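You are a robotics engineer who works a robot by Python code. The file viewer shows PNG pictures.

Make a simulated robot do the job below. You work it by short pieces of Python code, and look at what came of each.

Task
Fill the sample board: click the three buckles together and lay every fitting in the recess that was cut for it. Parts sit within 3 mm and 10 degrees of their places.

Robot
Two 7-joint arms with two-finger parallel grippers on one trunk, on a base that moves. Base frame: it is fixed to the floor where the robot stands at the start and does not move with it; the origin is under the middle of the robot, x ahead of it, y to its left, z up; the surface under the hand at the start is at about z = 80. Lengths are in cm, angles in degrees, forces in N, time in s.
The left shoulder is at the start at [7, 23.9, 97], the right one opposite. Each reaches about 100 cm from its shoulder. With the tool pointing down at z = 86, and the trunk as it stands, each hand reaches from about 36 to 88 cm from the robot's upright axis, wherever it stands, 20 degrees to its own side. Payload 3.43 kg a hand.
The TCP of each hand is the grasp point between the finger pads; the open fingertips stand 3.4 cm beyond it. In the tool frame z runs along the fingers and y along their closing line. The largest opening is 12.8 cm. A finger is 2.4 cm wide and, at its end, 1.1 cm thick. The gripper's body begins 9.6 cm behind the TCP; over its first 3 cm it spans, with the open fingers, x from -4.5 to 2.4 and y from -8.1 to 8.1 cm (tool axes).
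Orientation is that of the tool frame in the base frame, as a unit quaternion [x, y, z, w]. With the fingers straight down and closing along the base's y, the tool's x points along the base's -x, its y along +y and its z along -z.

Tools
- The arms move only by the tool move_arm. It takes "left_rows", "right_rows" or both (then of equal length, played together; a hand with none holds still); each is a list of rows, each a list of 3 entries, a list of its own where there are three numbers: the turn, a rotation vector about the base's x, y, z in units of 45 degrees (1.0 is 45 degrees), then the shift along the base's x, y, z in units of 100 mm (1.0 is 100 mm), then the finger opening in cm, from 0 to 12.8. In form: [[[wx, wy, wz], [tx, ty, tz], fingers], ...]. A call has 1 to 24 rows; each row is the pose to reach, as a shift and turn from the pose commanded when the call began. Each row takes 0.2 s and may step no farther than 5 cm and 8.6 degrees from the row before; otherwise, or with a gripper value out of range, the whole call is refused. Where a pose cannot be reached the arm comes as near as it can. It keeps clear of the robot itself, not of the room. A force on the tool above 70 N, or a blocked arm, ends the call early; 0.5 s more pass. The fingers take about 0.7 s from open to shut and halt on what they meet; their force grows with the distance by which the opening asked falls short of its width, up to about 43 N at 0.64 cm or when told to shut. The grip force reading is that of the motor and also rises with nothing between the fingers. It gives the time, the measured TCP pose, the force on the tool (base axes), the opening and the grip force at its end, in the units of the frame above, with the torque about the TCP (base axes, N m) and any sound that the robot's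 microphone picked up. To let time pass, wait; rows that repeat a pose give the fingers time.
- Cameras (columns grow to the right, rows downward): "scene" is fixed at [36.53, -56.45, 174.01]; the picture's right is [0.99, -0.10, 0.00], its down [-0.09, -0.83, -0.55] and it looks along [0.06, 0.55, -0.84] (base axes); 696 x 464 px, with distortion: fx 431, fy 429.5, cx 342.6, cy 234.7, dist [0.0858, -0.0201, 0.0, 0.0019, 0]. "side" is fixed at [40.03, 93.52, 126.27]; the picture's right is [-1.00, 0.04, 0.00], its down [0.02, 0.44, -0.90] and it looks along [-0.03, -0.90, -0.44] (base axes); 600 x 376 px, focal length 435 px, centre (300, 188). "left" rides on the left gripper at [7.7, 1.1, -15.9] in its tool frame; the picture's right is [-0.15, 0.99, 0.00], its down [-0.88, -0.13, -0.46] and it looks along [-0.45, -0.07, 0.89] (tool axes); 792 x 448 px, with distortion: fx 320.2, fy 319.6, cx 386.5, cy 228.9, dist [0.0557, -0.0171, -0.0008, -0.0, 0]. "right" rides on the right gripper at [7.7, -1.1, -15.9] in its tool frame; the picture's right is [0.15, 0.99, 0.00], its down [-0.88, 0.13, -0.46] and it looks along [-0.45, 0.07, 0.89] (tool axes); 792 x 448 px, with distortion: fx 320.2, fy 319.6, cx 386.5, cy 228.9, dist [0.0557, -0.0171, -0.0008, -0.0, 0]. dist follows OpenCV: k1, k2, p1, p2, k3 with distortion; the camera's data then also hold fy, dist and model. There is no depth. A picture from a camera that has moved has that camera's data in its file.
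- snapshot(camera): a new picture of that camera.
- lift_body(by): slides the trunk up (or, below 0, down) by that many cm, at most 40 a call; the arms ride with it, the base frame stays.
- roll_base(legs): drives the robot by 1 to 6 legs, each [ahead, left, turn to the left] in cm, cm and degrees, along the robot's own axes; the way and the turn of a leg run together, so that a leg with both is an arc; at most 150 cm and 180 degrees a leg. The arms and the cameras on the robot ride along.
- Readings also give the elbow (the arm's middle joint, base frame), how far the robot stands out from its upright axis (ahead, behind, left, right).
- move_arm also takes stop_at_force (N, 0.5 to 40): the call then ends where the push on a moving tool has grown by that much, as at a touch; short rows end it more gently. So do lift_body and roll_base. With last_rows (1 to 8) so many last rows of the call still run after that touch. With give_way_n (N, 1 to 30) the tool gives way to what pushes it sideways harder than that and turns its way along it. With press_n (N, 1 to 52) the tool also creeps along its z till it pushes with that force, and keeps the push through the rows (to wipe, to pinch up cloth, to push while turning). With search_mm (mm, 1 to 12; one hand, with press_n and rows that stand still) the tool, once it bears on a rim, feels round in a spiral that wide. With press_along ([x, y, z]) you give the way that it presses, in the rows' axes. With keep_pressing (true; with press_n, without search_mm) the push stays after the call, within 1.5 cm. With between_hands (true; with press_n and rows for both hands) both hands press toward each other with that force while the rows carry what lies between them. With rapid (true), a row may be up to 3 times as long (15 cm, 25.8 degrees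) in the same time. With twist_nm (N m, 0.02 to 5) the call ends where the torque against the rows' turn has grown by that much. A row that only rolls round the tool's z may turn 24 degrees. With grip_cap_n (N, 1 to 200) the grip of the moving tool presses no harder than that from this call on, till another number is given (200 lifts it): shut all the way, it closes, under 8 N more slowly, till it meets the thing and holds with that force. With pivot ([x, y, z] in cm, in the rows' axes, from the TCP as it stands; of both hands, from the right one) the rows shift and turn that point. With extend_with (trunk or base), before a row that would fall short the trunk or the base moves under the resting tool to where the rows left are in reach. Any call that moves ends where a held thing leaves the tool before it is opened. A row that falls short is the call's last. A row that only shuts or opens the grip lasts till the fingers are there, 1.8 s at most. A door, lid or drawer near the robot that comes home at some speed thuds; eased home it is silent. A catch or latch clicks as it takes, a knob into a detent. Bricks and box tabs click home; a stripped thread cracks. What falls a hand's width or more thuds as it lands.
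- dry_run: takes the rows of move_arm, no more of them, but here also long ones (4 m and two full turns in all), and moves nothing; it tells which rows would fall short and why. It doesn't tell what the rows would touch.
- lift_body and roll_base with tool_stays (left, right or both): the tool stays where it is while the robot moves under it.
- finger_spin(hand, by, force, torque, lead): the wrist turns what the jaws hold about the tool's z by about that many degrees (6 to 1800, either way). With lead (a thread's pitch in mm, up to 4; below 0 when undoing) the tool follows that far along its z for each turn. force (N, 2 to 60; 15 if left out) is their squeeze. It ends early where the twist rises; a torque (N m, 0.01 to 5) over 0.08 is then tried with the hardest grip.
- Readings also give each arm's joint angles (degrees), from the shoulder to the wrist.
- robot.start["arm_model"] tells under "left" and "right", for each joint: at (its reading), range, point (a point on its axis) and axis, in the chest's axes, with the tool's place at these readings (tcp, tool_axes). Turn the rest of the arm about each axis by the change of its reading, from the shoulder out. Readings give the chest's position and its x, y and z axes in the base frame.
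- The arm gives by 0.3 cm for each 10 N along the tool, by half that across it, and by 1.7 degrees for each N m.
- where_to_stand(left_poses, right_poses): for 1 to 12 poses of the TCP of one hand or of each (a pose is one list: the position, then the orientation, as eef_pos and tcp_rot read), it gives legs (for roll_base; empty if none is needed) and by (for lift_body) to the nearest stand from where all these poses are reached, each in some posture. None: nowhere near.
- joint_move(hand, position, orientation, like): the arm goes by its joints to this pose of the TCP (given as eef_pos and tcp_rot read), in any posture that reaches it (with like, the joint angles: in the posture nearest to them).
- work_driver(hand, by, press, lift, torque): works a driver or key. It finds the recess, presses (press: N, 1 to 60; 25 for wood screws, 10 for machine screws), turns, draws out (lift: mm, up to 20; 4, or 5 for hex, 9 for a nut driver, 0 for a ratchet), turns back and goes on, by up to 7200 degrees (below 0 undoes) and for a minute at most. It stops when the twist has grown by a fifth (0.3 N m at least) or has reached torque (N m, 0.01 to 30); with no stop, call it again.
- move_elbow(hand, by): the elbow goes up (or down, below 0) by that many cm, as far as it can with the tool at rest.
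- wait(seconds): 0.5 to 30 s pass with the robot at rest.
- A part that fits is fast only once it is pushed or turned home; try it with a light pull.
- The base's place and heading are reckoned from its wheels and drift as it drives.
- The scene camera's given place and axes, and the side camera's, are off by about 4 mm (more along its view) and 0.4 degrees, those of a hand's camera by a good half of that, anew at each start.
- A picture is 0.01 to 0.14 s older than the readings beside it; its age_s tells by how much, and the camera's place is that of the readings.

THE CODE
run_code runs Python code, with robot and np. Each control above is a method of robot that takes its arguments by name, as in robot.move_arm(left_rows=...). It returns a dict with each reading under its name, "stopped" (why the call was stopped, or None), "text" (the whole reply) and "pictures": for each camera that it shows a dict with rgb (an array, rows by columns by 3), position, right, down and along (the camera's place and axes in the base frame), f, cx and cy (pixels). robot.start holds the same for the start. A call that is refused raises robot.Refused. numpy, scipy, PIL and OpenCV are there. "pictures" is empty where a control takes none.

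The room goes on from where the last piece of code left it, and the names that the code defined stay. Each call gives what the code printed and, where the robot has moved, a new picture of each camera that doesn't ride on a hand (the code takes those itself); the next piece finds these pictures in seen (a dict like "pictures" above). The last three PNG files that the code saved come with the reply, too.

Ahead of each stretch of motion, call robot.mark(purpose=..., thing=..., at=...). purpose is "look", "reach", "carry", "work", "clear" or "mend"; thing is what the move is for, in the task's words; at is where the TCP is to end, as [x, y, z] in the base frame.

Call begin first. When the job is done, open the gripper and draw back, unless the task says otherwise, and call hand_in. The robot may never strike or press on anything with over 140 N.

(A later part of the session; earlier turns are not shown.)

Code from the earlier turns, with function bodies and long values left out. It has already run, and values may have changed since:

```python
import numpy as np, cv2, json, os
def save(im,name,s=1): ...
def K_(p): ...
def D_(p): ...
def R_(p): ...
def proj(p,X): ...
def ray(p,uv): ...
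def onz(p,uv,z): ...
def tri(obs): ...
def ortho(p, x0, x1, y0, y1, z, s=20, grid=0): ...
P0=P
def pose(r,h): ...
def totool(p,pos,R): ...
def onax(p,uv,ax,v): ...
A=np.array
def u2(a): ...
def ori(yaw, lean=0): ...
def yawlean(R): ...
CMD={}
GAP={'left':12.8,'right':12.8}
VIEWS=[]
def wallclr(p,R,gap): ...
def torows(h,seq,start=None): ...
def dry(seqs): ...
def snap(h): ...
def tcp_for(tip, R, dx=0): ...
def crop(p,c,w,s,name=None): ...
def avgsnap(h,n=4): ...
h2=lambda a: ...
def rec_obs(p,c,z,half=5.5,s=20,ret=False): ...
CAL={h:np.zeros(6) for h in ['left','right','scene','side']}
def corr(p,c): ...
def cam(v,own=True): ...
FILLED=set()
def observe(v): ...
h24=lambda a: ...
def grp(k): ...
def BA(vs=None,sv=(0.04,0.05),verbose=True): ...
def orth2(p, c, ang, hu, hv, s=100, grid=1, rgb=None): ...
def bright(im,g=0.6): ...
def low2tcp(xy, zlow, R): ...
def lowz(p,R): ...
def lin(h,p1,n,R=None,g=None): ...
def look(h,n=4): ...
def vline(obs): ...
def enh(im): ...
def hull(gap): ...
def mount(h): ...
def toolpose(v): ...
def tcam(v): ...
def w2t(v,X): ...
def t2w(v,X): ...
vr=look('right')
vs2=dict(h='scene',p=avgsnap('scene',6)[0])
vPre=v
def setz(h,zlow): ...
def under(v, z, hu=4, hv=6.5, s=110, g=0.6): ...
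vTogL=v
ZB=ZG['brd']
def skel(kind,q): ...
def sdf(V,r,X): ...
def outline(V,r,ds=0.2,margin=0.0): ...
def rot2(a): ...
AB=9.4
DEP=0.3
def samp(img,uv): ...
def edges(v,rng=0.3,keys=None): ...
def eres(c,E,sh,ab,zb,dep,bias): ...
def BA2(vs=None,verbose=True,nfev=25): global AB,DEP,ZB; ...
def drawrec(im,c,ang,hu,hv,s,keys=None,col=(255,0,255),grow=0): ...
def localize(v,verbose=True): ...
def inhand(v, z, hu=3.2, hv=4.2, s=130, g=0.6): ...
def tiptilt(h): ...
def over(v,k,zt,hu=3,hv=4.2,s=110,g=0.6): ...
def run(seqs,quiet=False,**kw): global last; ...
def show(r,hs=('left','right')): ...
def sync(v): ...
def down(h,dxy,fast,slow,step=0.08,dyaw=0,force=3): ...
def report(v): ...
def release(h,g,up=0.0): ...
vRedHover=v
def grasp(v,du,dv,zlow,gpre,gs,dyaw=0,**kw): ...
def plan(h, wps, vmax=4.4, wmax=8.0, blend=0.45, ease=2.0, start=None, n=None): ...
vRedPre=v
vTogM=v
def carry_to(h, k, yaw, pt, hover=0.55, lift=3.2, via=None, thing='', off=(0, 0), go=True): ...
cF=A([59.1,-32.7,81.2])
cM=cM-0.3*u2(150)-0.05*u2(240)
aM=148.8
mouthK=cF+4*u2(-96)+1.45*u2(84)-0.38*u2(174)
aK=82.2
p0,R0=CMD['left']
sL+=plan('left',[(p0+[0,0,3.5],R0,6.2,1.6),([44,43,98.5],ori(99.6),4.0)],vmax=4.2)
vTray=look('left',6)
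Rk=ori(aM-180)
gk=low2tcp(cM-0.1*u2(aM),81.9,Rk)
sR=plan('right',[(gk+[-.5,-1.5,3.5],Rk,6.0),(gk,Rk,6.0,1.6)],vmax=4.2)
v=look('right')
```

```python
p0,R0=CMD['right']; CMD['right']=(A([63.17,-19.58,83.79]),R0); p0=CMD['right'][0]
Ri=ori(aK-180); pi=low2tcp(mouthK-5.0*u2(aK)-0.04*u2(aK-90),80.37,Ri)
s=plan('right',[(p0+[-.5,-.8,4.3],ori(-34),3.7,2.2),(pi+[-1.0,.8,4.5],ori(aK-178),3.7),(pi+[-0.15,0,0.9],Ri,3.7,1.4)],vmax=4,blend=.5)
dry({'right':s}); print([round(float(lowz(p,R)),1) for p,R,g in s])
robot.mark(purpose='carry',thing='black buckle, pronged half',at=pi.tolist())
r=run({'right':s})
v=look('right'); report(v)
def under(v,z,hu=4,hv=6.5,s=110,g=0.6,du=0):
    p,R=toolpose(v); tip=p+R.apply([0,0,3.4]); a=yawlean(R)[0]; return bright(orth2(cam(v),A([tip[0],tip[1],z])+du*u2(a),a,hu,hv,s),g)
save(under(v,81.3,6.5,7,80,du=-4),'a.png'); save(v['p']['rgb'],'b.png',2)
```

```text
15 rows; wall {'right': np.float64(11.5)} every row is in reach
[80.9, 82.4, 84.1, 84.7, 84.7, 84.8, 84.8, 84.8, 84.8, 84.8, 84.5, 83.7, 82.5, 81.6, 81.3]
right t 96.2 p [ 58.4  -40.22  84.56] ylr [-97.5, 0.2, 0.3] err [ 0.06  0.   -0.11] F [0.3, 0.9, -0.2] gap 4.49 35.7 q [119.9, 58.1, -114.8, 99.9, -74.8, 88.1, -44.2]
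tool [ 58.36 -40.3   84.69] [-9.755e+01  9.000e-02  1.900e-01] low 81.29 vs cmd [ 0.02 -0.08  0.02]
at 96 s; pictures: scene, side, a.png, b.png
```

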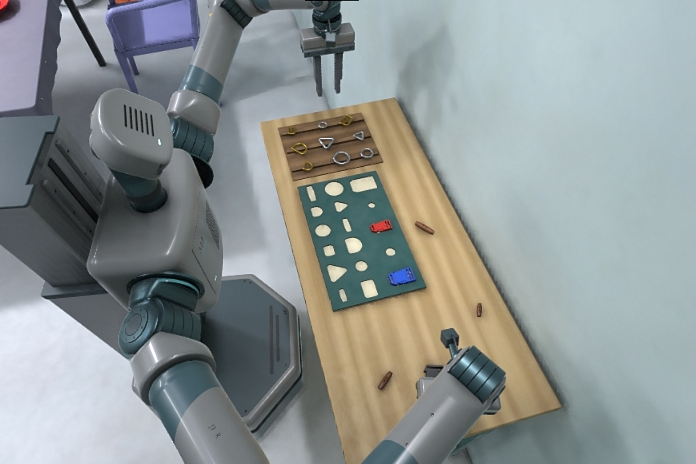

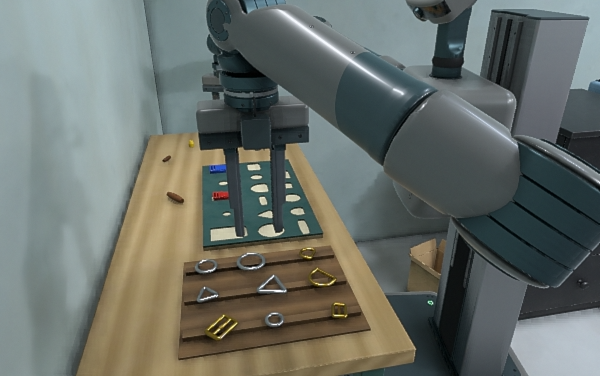

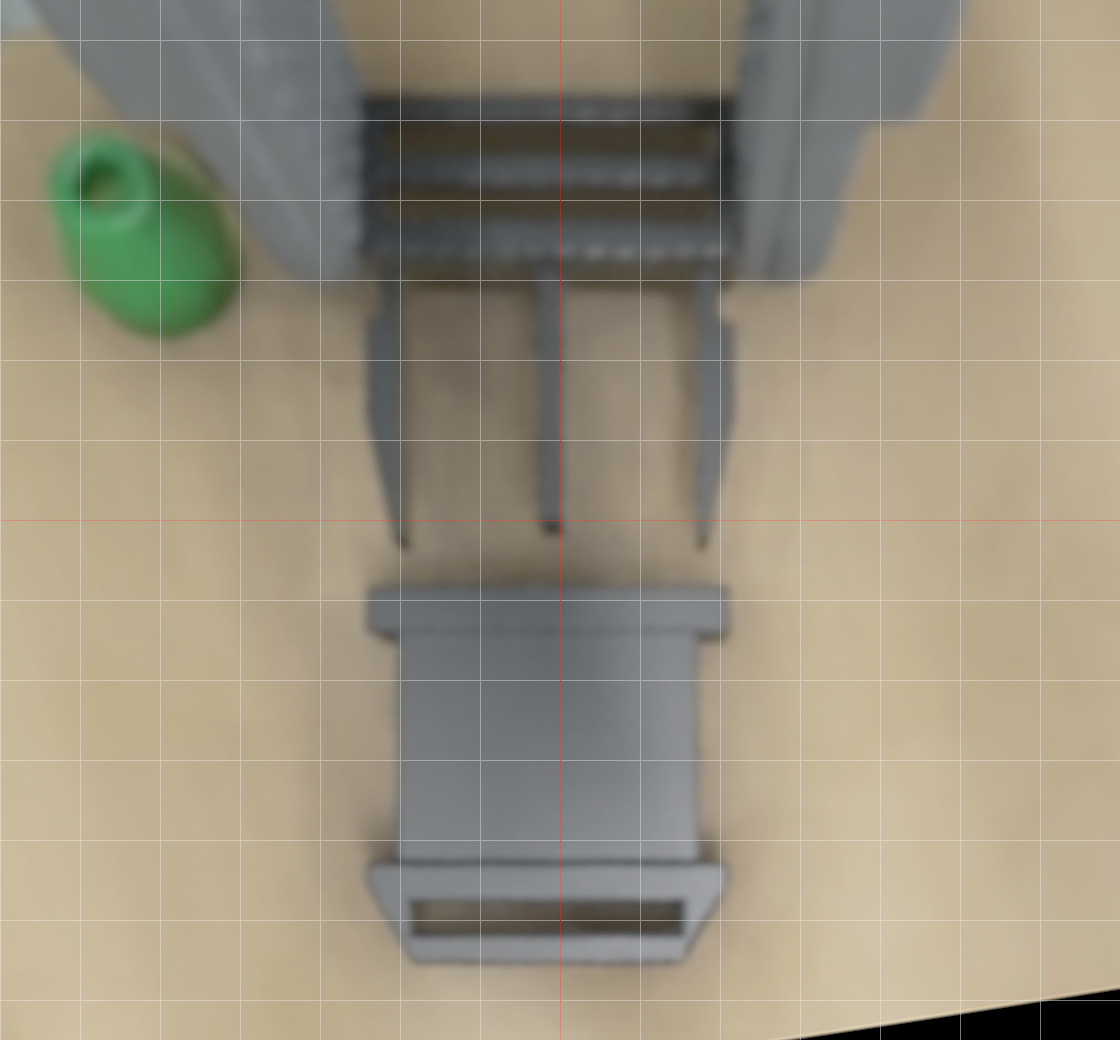

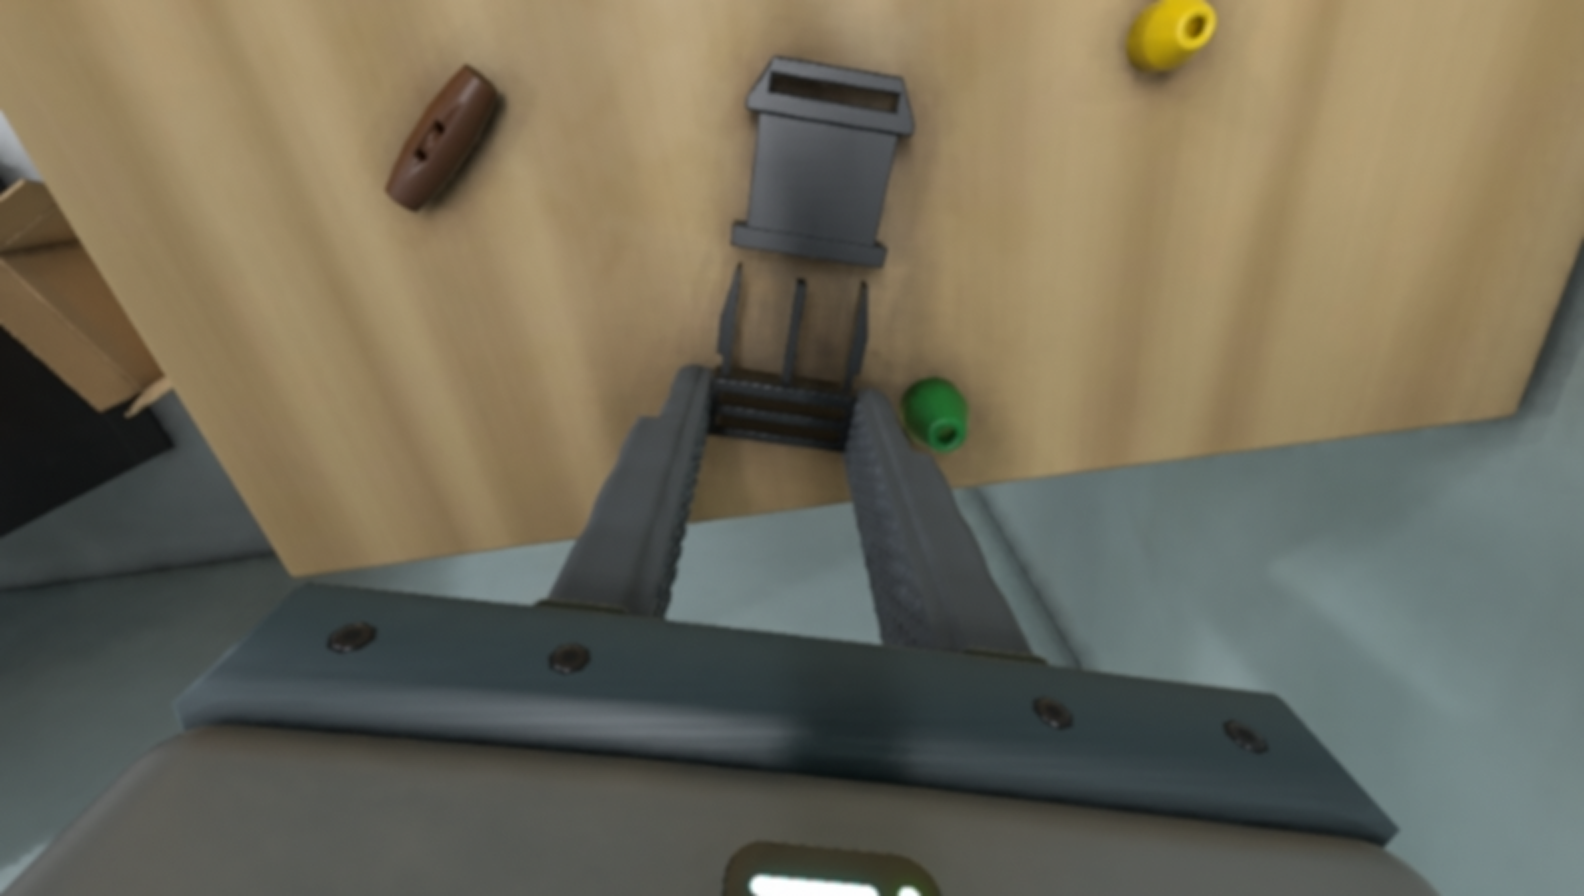

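```python
vBlackPre=v
r=down('right',0.08*u2(aK-90)+0.1*u2(aK),0.55,0.9,force=2.5,dyaw=-0.3)
v=look('right'); report(v)
a1=under(v,81.3,6.5,5,80,du=-4)
p0,R0=CMD['right']
s=[(p0+0.25*k*u2(aK),R0,3.7) for k in range(1,8)]
robot.mark(purpose='work',thing='black buckle',at=s[-1][0].tolist())
r=run({'right':s})
v=look('right'); report(v)
save(np.hstack([a1,under(v,81.3,6.5,6,80,du=-4)]),'a.png')
```

```text
right t 98.3 p [ 58.35 -40.08  83.78] ylr [-98.0, 0.2, 0.2] err [-0.09  0.06  0.  ] F [-0.3, 0.5, 0.4] gap 4.49 35.2 q [119.1, 58.0, -114.9, 100.2, -75.3, 87.4, -43.3]
   ['stopped in row 8 (right hand): the force on the tool changed by as muc']
tool [ 58.23 -40.18  83.84] [-9.81e+01  2.00e-01 -4.00e-02] low 80.44 vs cmd [-0.21 -0.05  0.06]
right t 100.1 p [ 58.76 -38.45  83.9 ] ylr [-98.0, 0.2, 0.2] err [ 0.09 -0.05  0.12] F [0.0, -1.0, -0.8] gap 4.49 34.7 q [118.6, 56.4, -114.3, 100.7, -75.0, 86.9, -41.4]
tool [ 58.58 -38.32  83.88] [-98.14   0.14   0.11] low 80.48 vs cmd [-0.09  0.08  0.1 ]
at 100 s; pictures: scene, side, a.png
```

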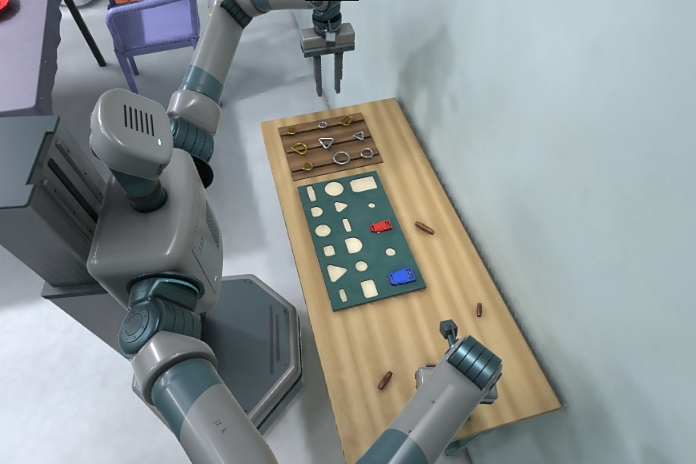

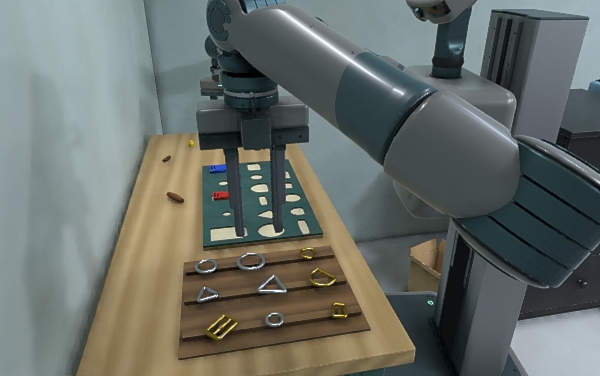

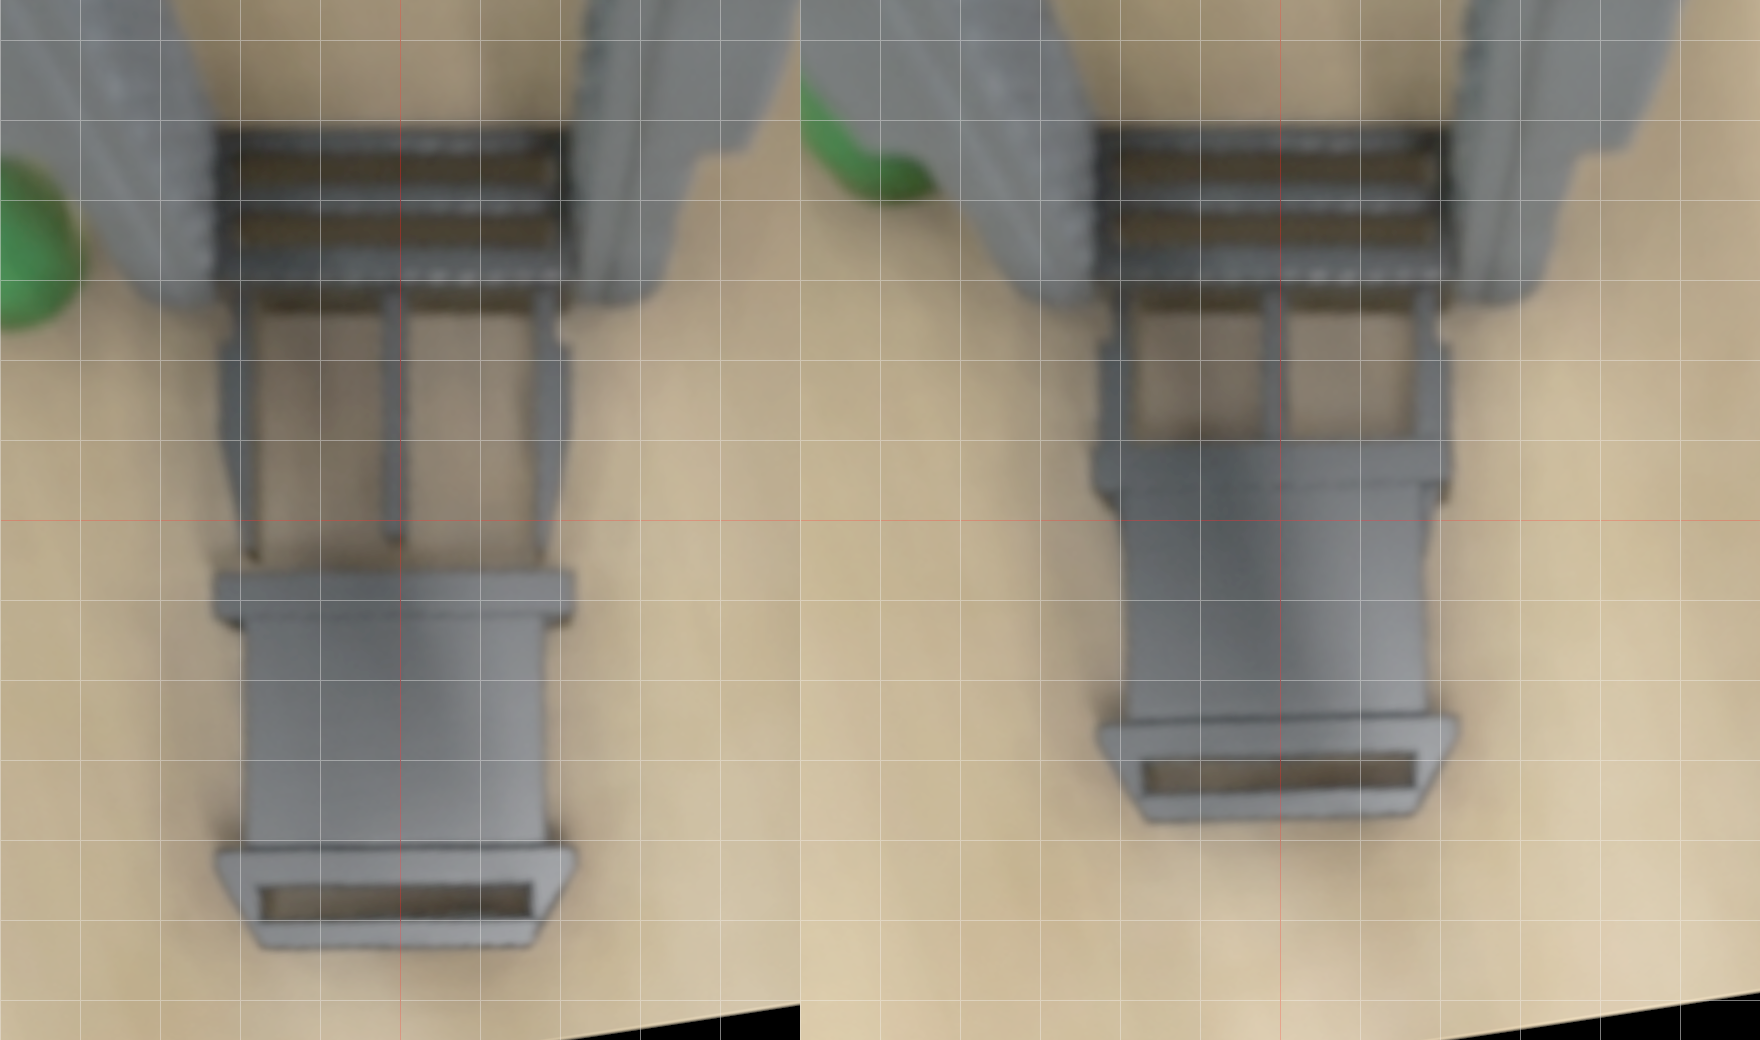

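```python
setz('right',80.4); p0,R0=CMD['right']
tip=p0+R0.apply([0,0,3.4]); ctr=tip+3.42*u2(aK)+0.0*u2(aK-90)
Rs=ori(aK-270+0.3,0); gs=low2tcp(ctr,80.45,Rs)
s=[(p0,R0,5.15)]; GAP['right']=5.15
s+=plan('right',[(p0+[0,0,3.3],R0,5.2,1.5),(gs+[0,0,3.2],ori(aK-268),9.9),(gs+[0,0,1.2],Rs,10.0,1.2)],vmax=2.5,blend=0.35)
d=dry({'right':s}); print([round(float(lowz(p,R)),1) for p,R,g in s])
assert 'every row is in reach' in d['text']
robot.mark(purpose='reach',thing='black buckle',at=gs.tolist())
r=run({'right':s})
v=look('right'); localize(v); report(v)
save(under(v,81.3),'a.png'); save(v['p']['rgb'],'b.png',2)
```

```text
18 rows; wall {'right': np.float64(12.8)} every row is in reach
[80.4, 80.8, 81.9, 83.2, 83.7, 83.7, 83.7, 83.7, 83.7, 83.7, 83.7, 83.7, 83.7, 83.7, 83.6, 82.8, 81.9, 81.7]
right t 104.7 p [ 59.11 -34.91  85.2 ] ylr [172.5, 0.2, -0.0] err [-0.03  0.1   0.15] F [0.1, -0.2, -0.5] gap 10.0 0.1 q [124.0, 51.3, -121.0, 101.1, -70.7, 82.8, 50.5]
loc 120 med 0.08 [ 0.05 -0.24 -0.13 -0.02 -0.01  0.09] {'ringS': 27, 'slL': 49, 'slS': 11, 'triL': 33}
tool [ 59.28 -34.85  85.08] [ 1.7252e+02  2.6000e-01 -1.7000e-01] low 81.67 vs cmd [0.14 0.16 0.03]
at 105 s; pictures: scene, side, a.png, b.png
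```

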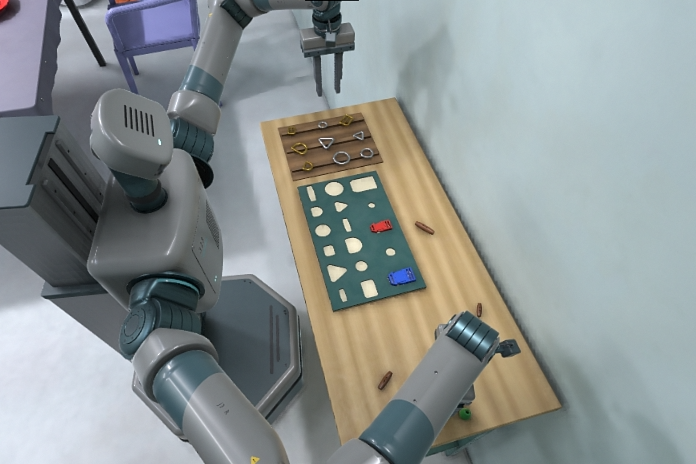

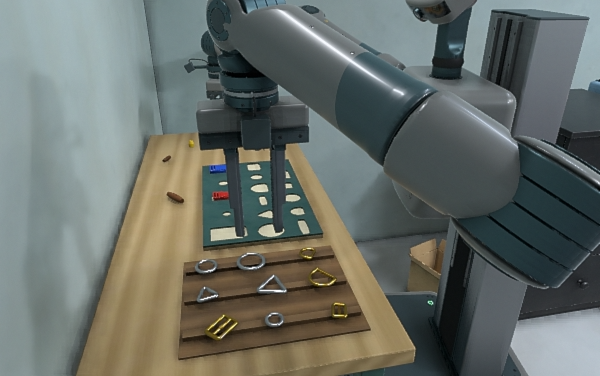

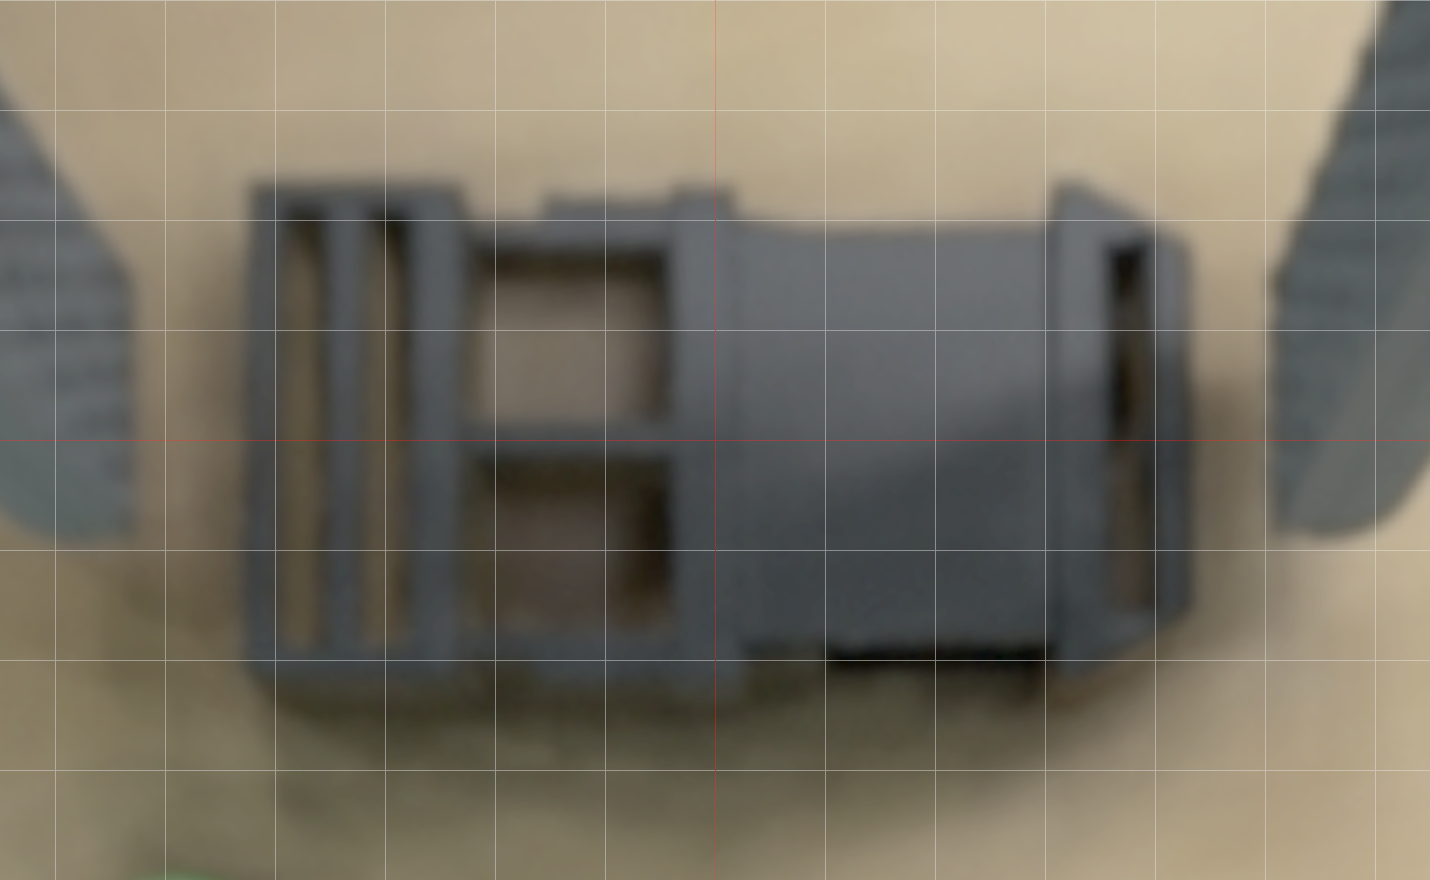

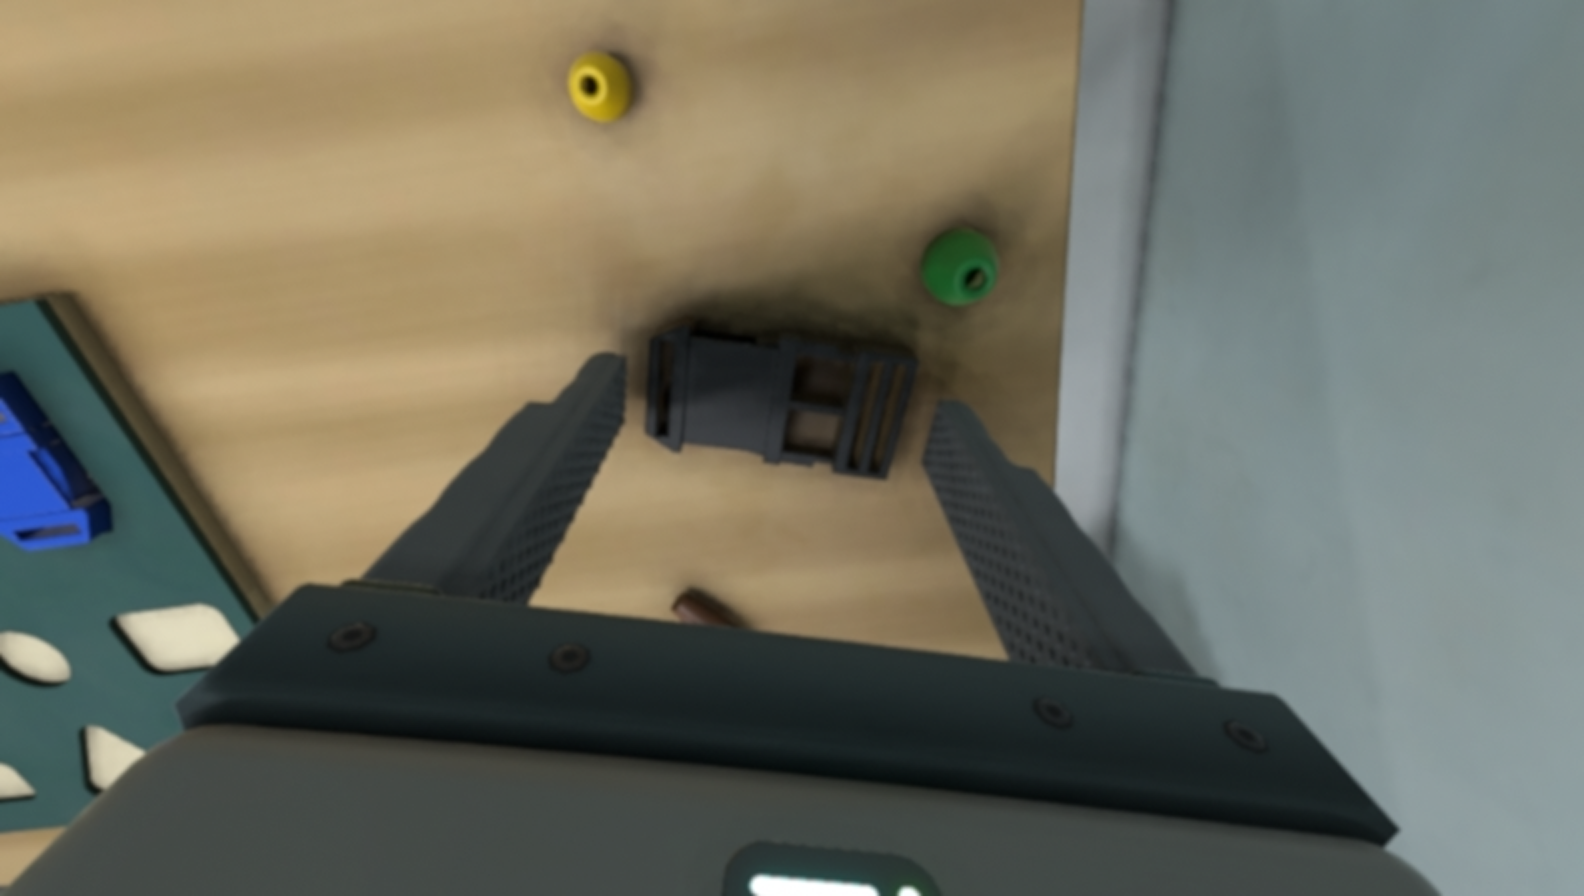

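```python
vCords=v
robot.mark(purpose='work',thing='black buckle',at=gs.tolist())
r=grasp(v,0.05,-0.11,80.42,9.4,[8.7,8.1,7.5,6.9,6.0])
v=look('right'); localize(v); report(v); vSq=v
save(under(v,81.3),'a.png')
```

```text
right t 112.0 p [ 59.12 -34.92  83.9 ] ylr [172.5, 0.2, 0.1] err [-0.12 -0.18  0.07] F [-0.5, 0.8, 1.7] gap 6.66 28.5 q [123.5, 51.2, -122.3, 101.8, -71.4, 81.0, 50.9]
   ['heard: snap']
loc 97 med 0.07 [ 0.04 -0.24 -0.09 -0.02 -0.03  0.08] {'ringS': 17, 'slL': 49, 'triL': 31}
tool [ 59.2  -34.76  83.88] [172.48   0.26  -0.  ] low 80.47 vs cmd [-0.04 -0.03  0.05]
at 112 s; pictures: scene, side, a.png
```

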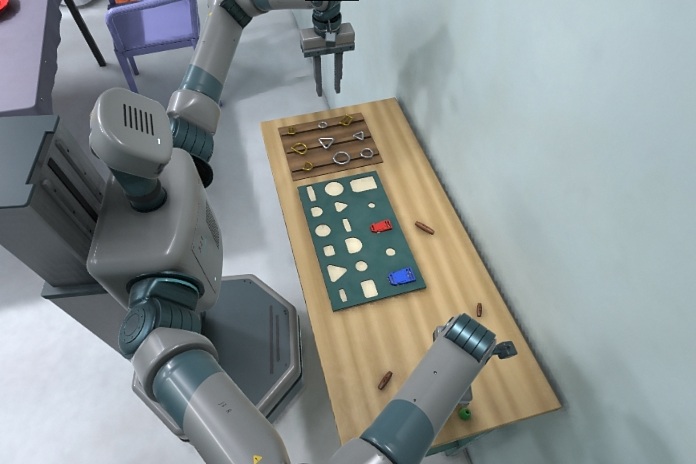

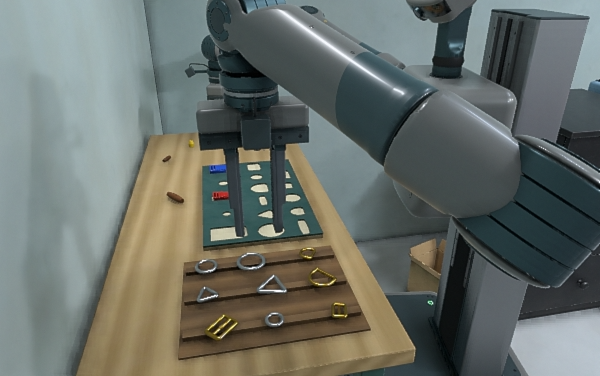

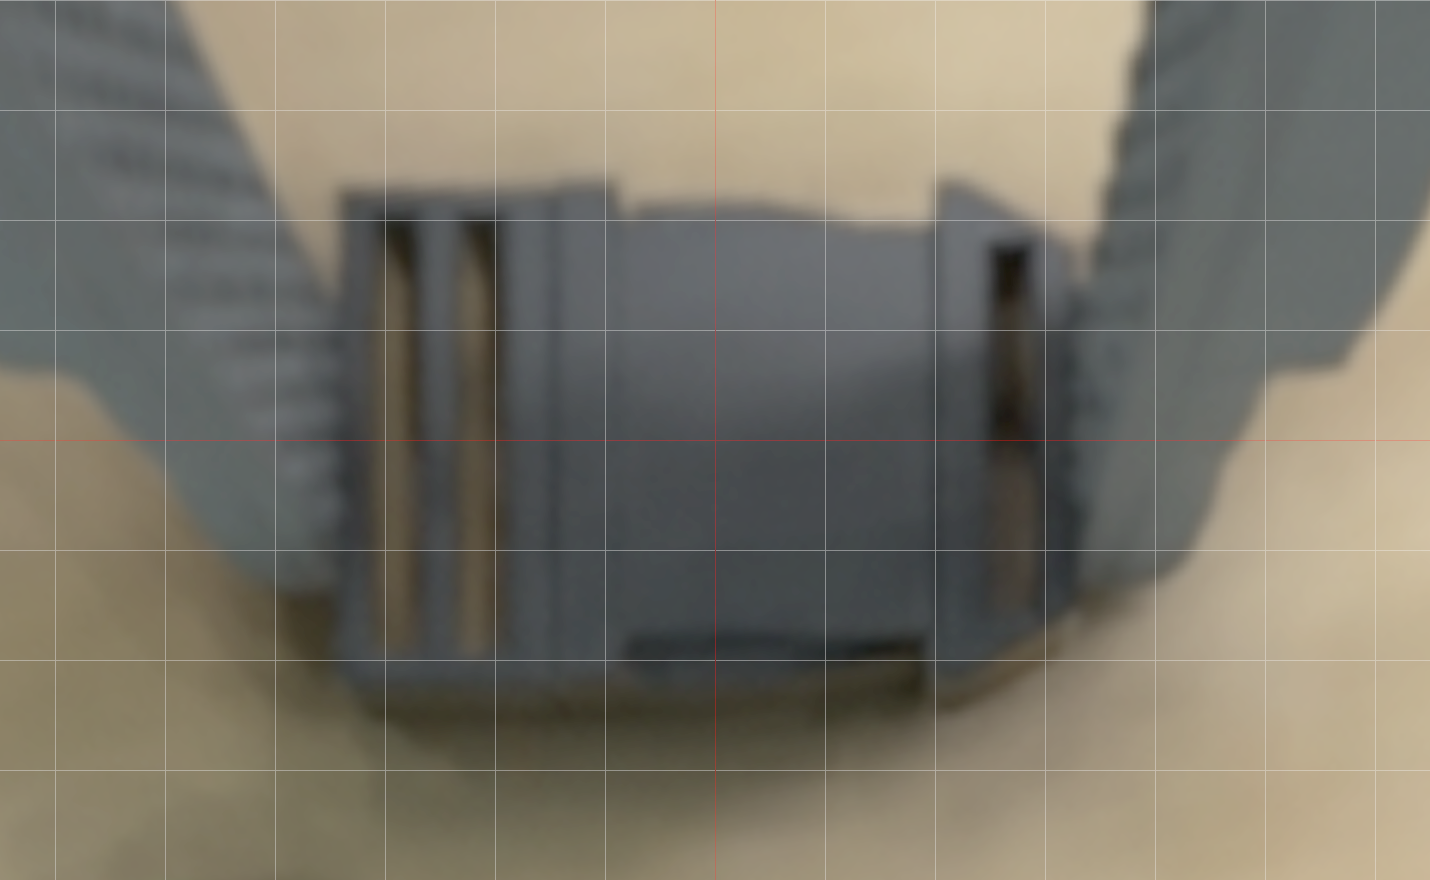

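```python
BA2(verbose=False); mount('right'); print(np.round(CAL['right'],2),ZB,DEP,AB)
sync(vSq)
v=carry_to('right','blackB',AB-90,[-0.08,0.05,3.82],lift=4.2,thing='black buckle')
save(np.hstack([over(v,'blackB',3.82,3.2,4.1,105),over(v,'blackB',2.57,3.2,4.1,105)]),'c.png'); save(v['p']['rgb'],'b.png',2)
```

```text
[-0.03 -0.29 -0.44  0.07  0.25  0.  ] 81.19766888197516 0.3569057462386346 9.597428695918321
19 rows, wall 12.5 every row is in reach
right t 118.5 p [51.34 21.   85.54] ylr [-80.5, 0.1, 0.1] err [-0.03 -0.03 -0.03] F [0.0, 0.6, 0.0] gap 6.66 28.0 q [111.3, -11.0, -97.6, 78.1, -67.2, 83.2, -13.1]
loc 200 med 0.08 [-0.1   0.13  0.04  0.02 -0.12 -0.07] {'yellow': 14, 'ringL': 68, 'triS': 20, 'dS': 54, 'togL': 44}
tool [51.3  21.   85.49] [-8.037e+01  1.000e-02  2.600e-01] low 82.09 vs cmd [-0.07 -0.03 -0.07]
at 119 s; pictures: scene, side, c.png, b.png
```

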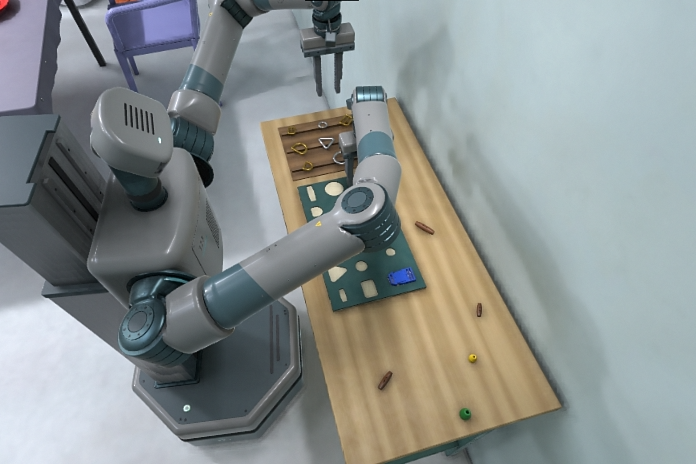

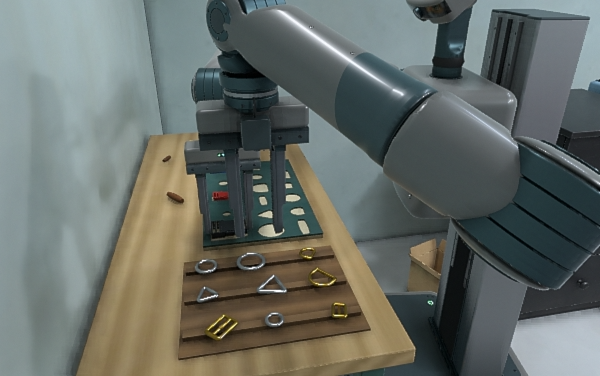

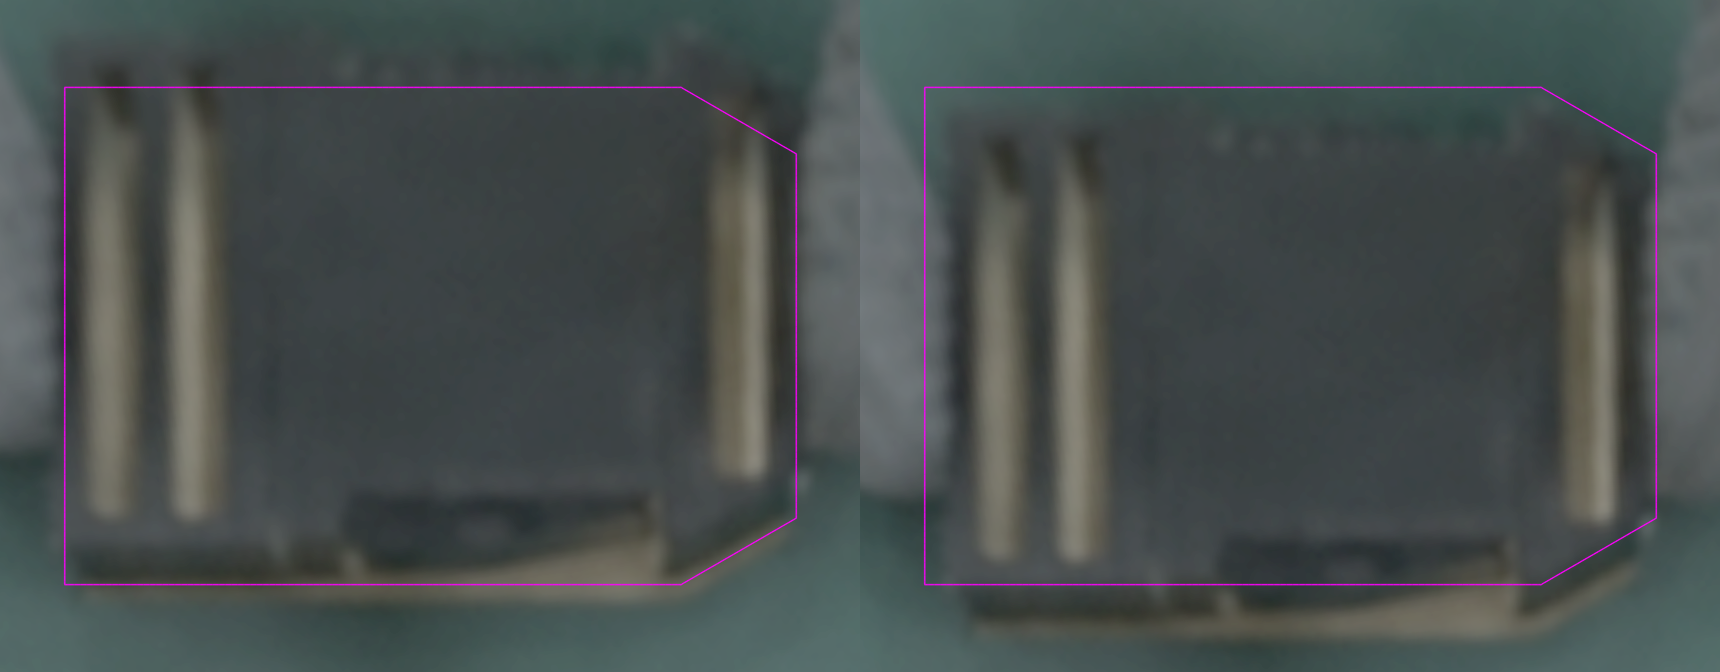

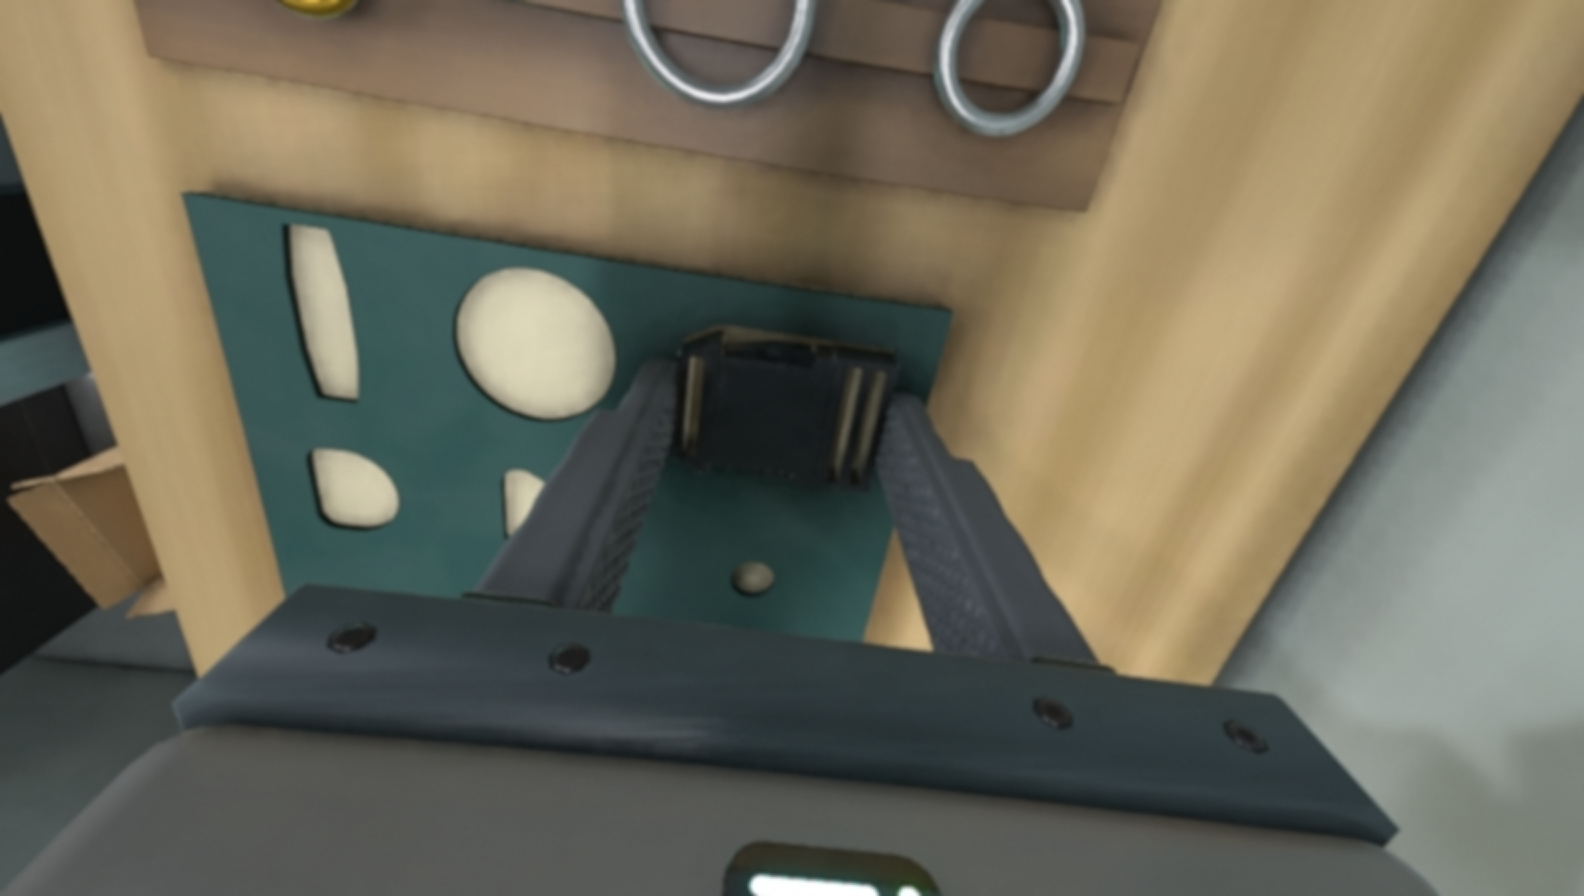

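```python
v['obs']={'brdA':h2([951,310]),'trayA':h2([1087,211])}
r=down('right',0.04*u2(AB-90)+0.06*u2(AB),0.35,0.95,dyaw=-0.5)
v=look('right'); localize(v); report(v); sync(v)
save(np.hstack([over(v,'blackB',3.82,3.2,4.1,105),over(v,'blackB',2.57,3.2,4.1,105)]),'c.png')
```

```text
right t 123.5 p [51.41 21.02 84.68] ylr [-80.5, -0.1, 0.1] err [0.04 0.05 0.  ] F [0.4, -0.5, 1.4] gap 6.66 28.4 q [110.8, -11.1, -98.0, 78.2, -67.7, 82.8, -13.0]
   ['stopped in row 11 (right hand): the force on the tool changed by as mu']
loc 200 med 0.11 [-0.06 -0.05  0.02 -0.01 -0.18  0.01] {'yellow': 14, 'ringL': 67, 'triS': 21, 'dS': 54, 'togL': 44}
tool [51.39 21.02 84.77] [-8.042e+01 -1.000e-02  2.400e-01] low 81.37 vs cmd [0.03 0.05 0.09]
at 124 s; pictures: scene, side, c.png
```

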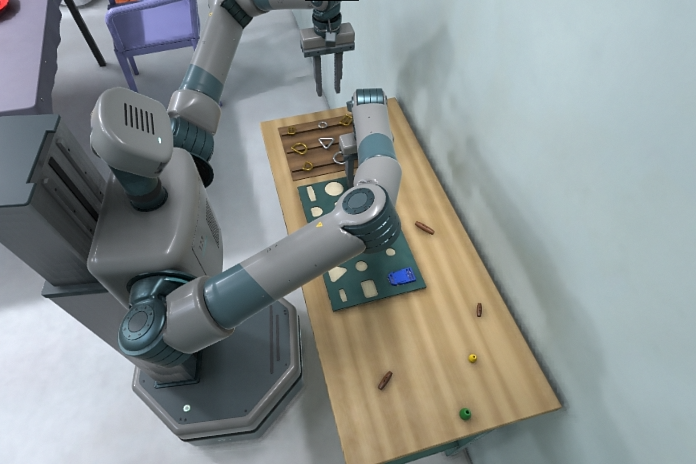

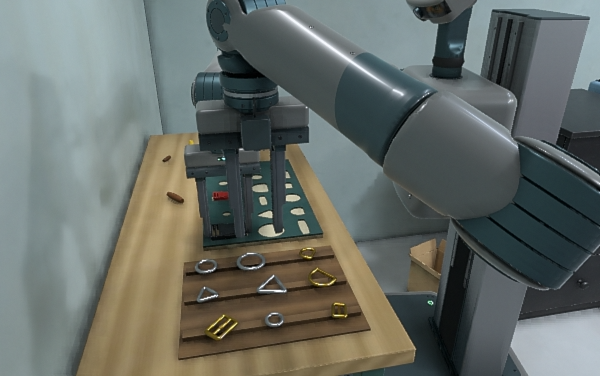

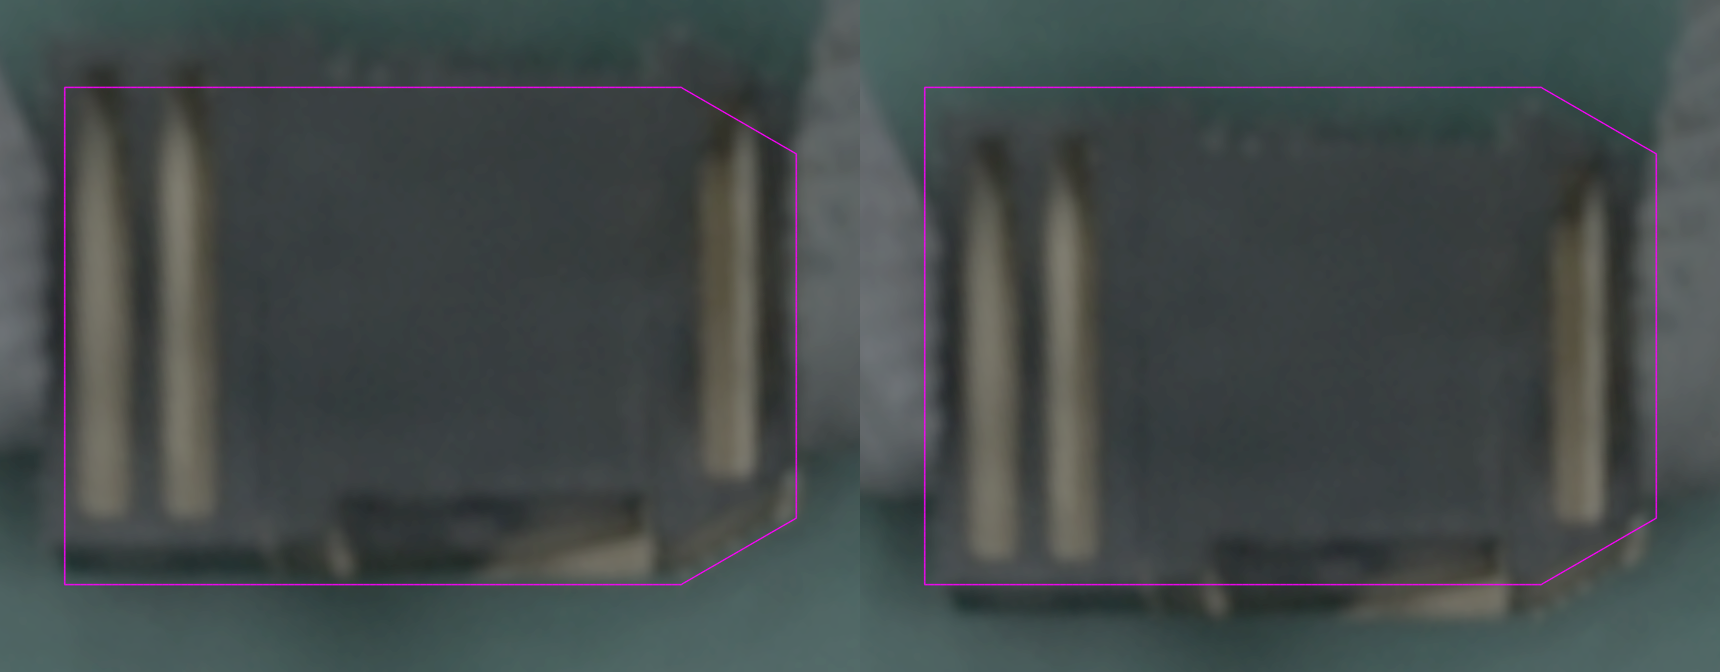

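```python
FILLED.add('blackB')
for w in VIEWS: w['early']=True
def strip(ws,c,a,hu,hv,s,g=.7): return np.hstack([bright(orth2(cam(w),c,a,hu,hv,s),g) for w in ws])
tS=A([72.9,-18.6,80.6]); tM=A([49.3,-32.0,80.7]); tL=A([65.3,4.9,80.8])
save(np.vstack([strip((vPre,vTogL,vr),tS,-17,1.3,3,95),strip((vTogM,vBlackPre,vr),tM,-42,1.3,3,95),strip((vTogL,vRedHover,VIEWS[0]),tL,48,1.3,3,95)]),'a.png')
print('green top',tri([(cam(vCords),h2([976,277])),(cam(vBlackPre),h2([944,432])),(cam(vr),A([382.7,221.2]))]))
print('yellow top',tri([(cam(vCords),h2([590,86])),(cam(vBlackPre),h2([1194,25])),(cam(vr),A([486.7,221.7]))]))
save(np.hstack([crop(vCords['p'],(300,43),(25,25),12),crop(vCords['p'],(480,133),(25,25),12)]),'b.png')
save(np.hstack([crop(P0['side'],(191,143),(12,12),25),crop(P0['side'],(212,131),(12,12),25),crop(P0['left'],(48,223),(12,12),25)]),'c.png')
```

```text
green top (array([ 63.6341457 , -40.41832333,  82.58104165]), [array([ 0.2, -0.1]), array([0. , 0.2]), array([ 0.2, -0.2])])
yellow top (array([ 68.11866753, -29.91888805,  82.18684164]), [array([-0.5, -0.1]), array([ 0.1, -0.4]), array([-0.4,  0.1])])
at 124 s; pictures: a.png, b.png, c.png
```

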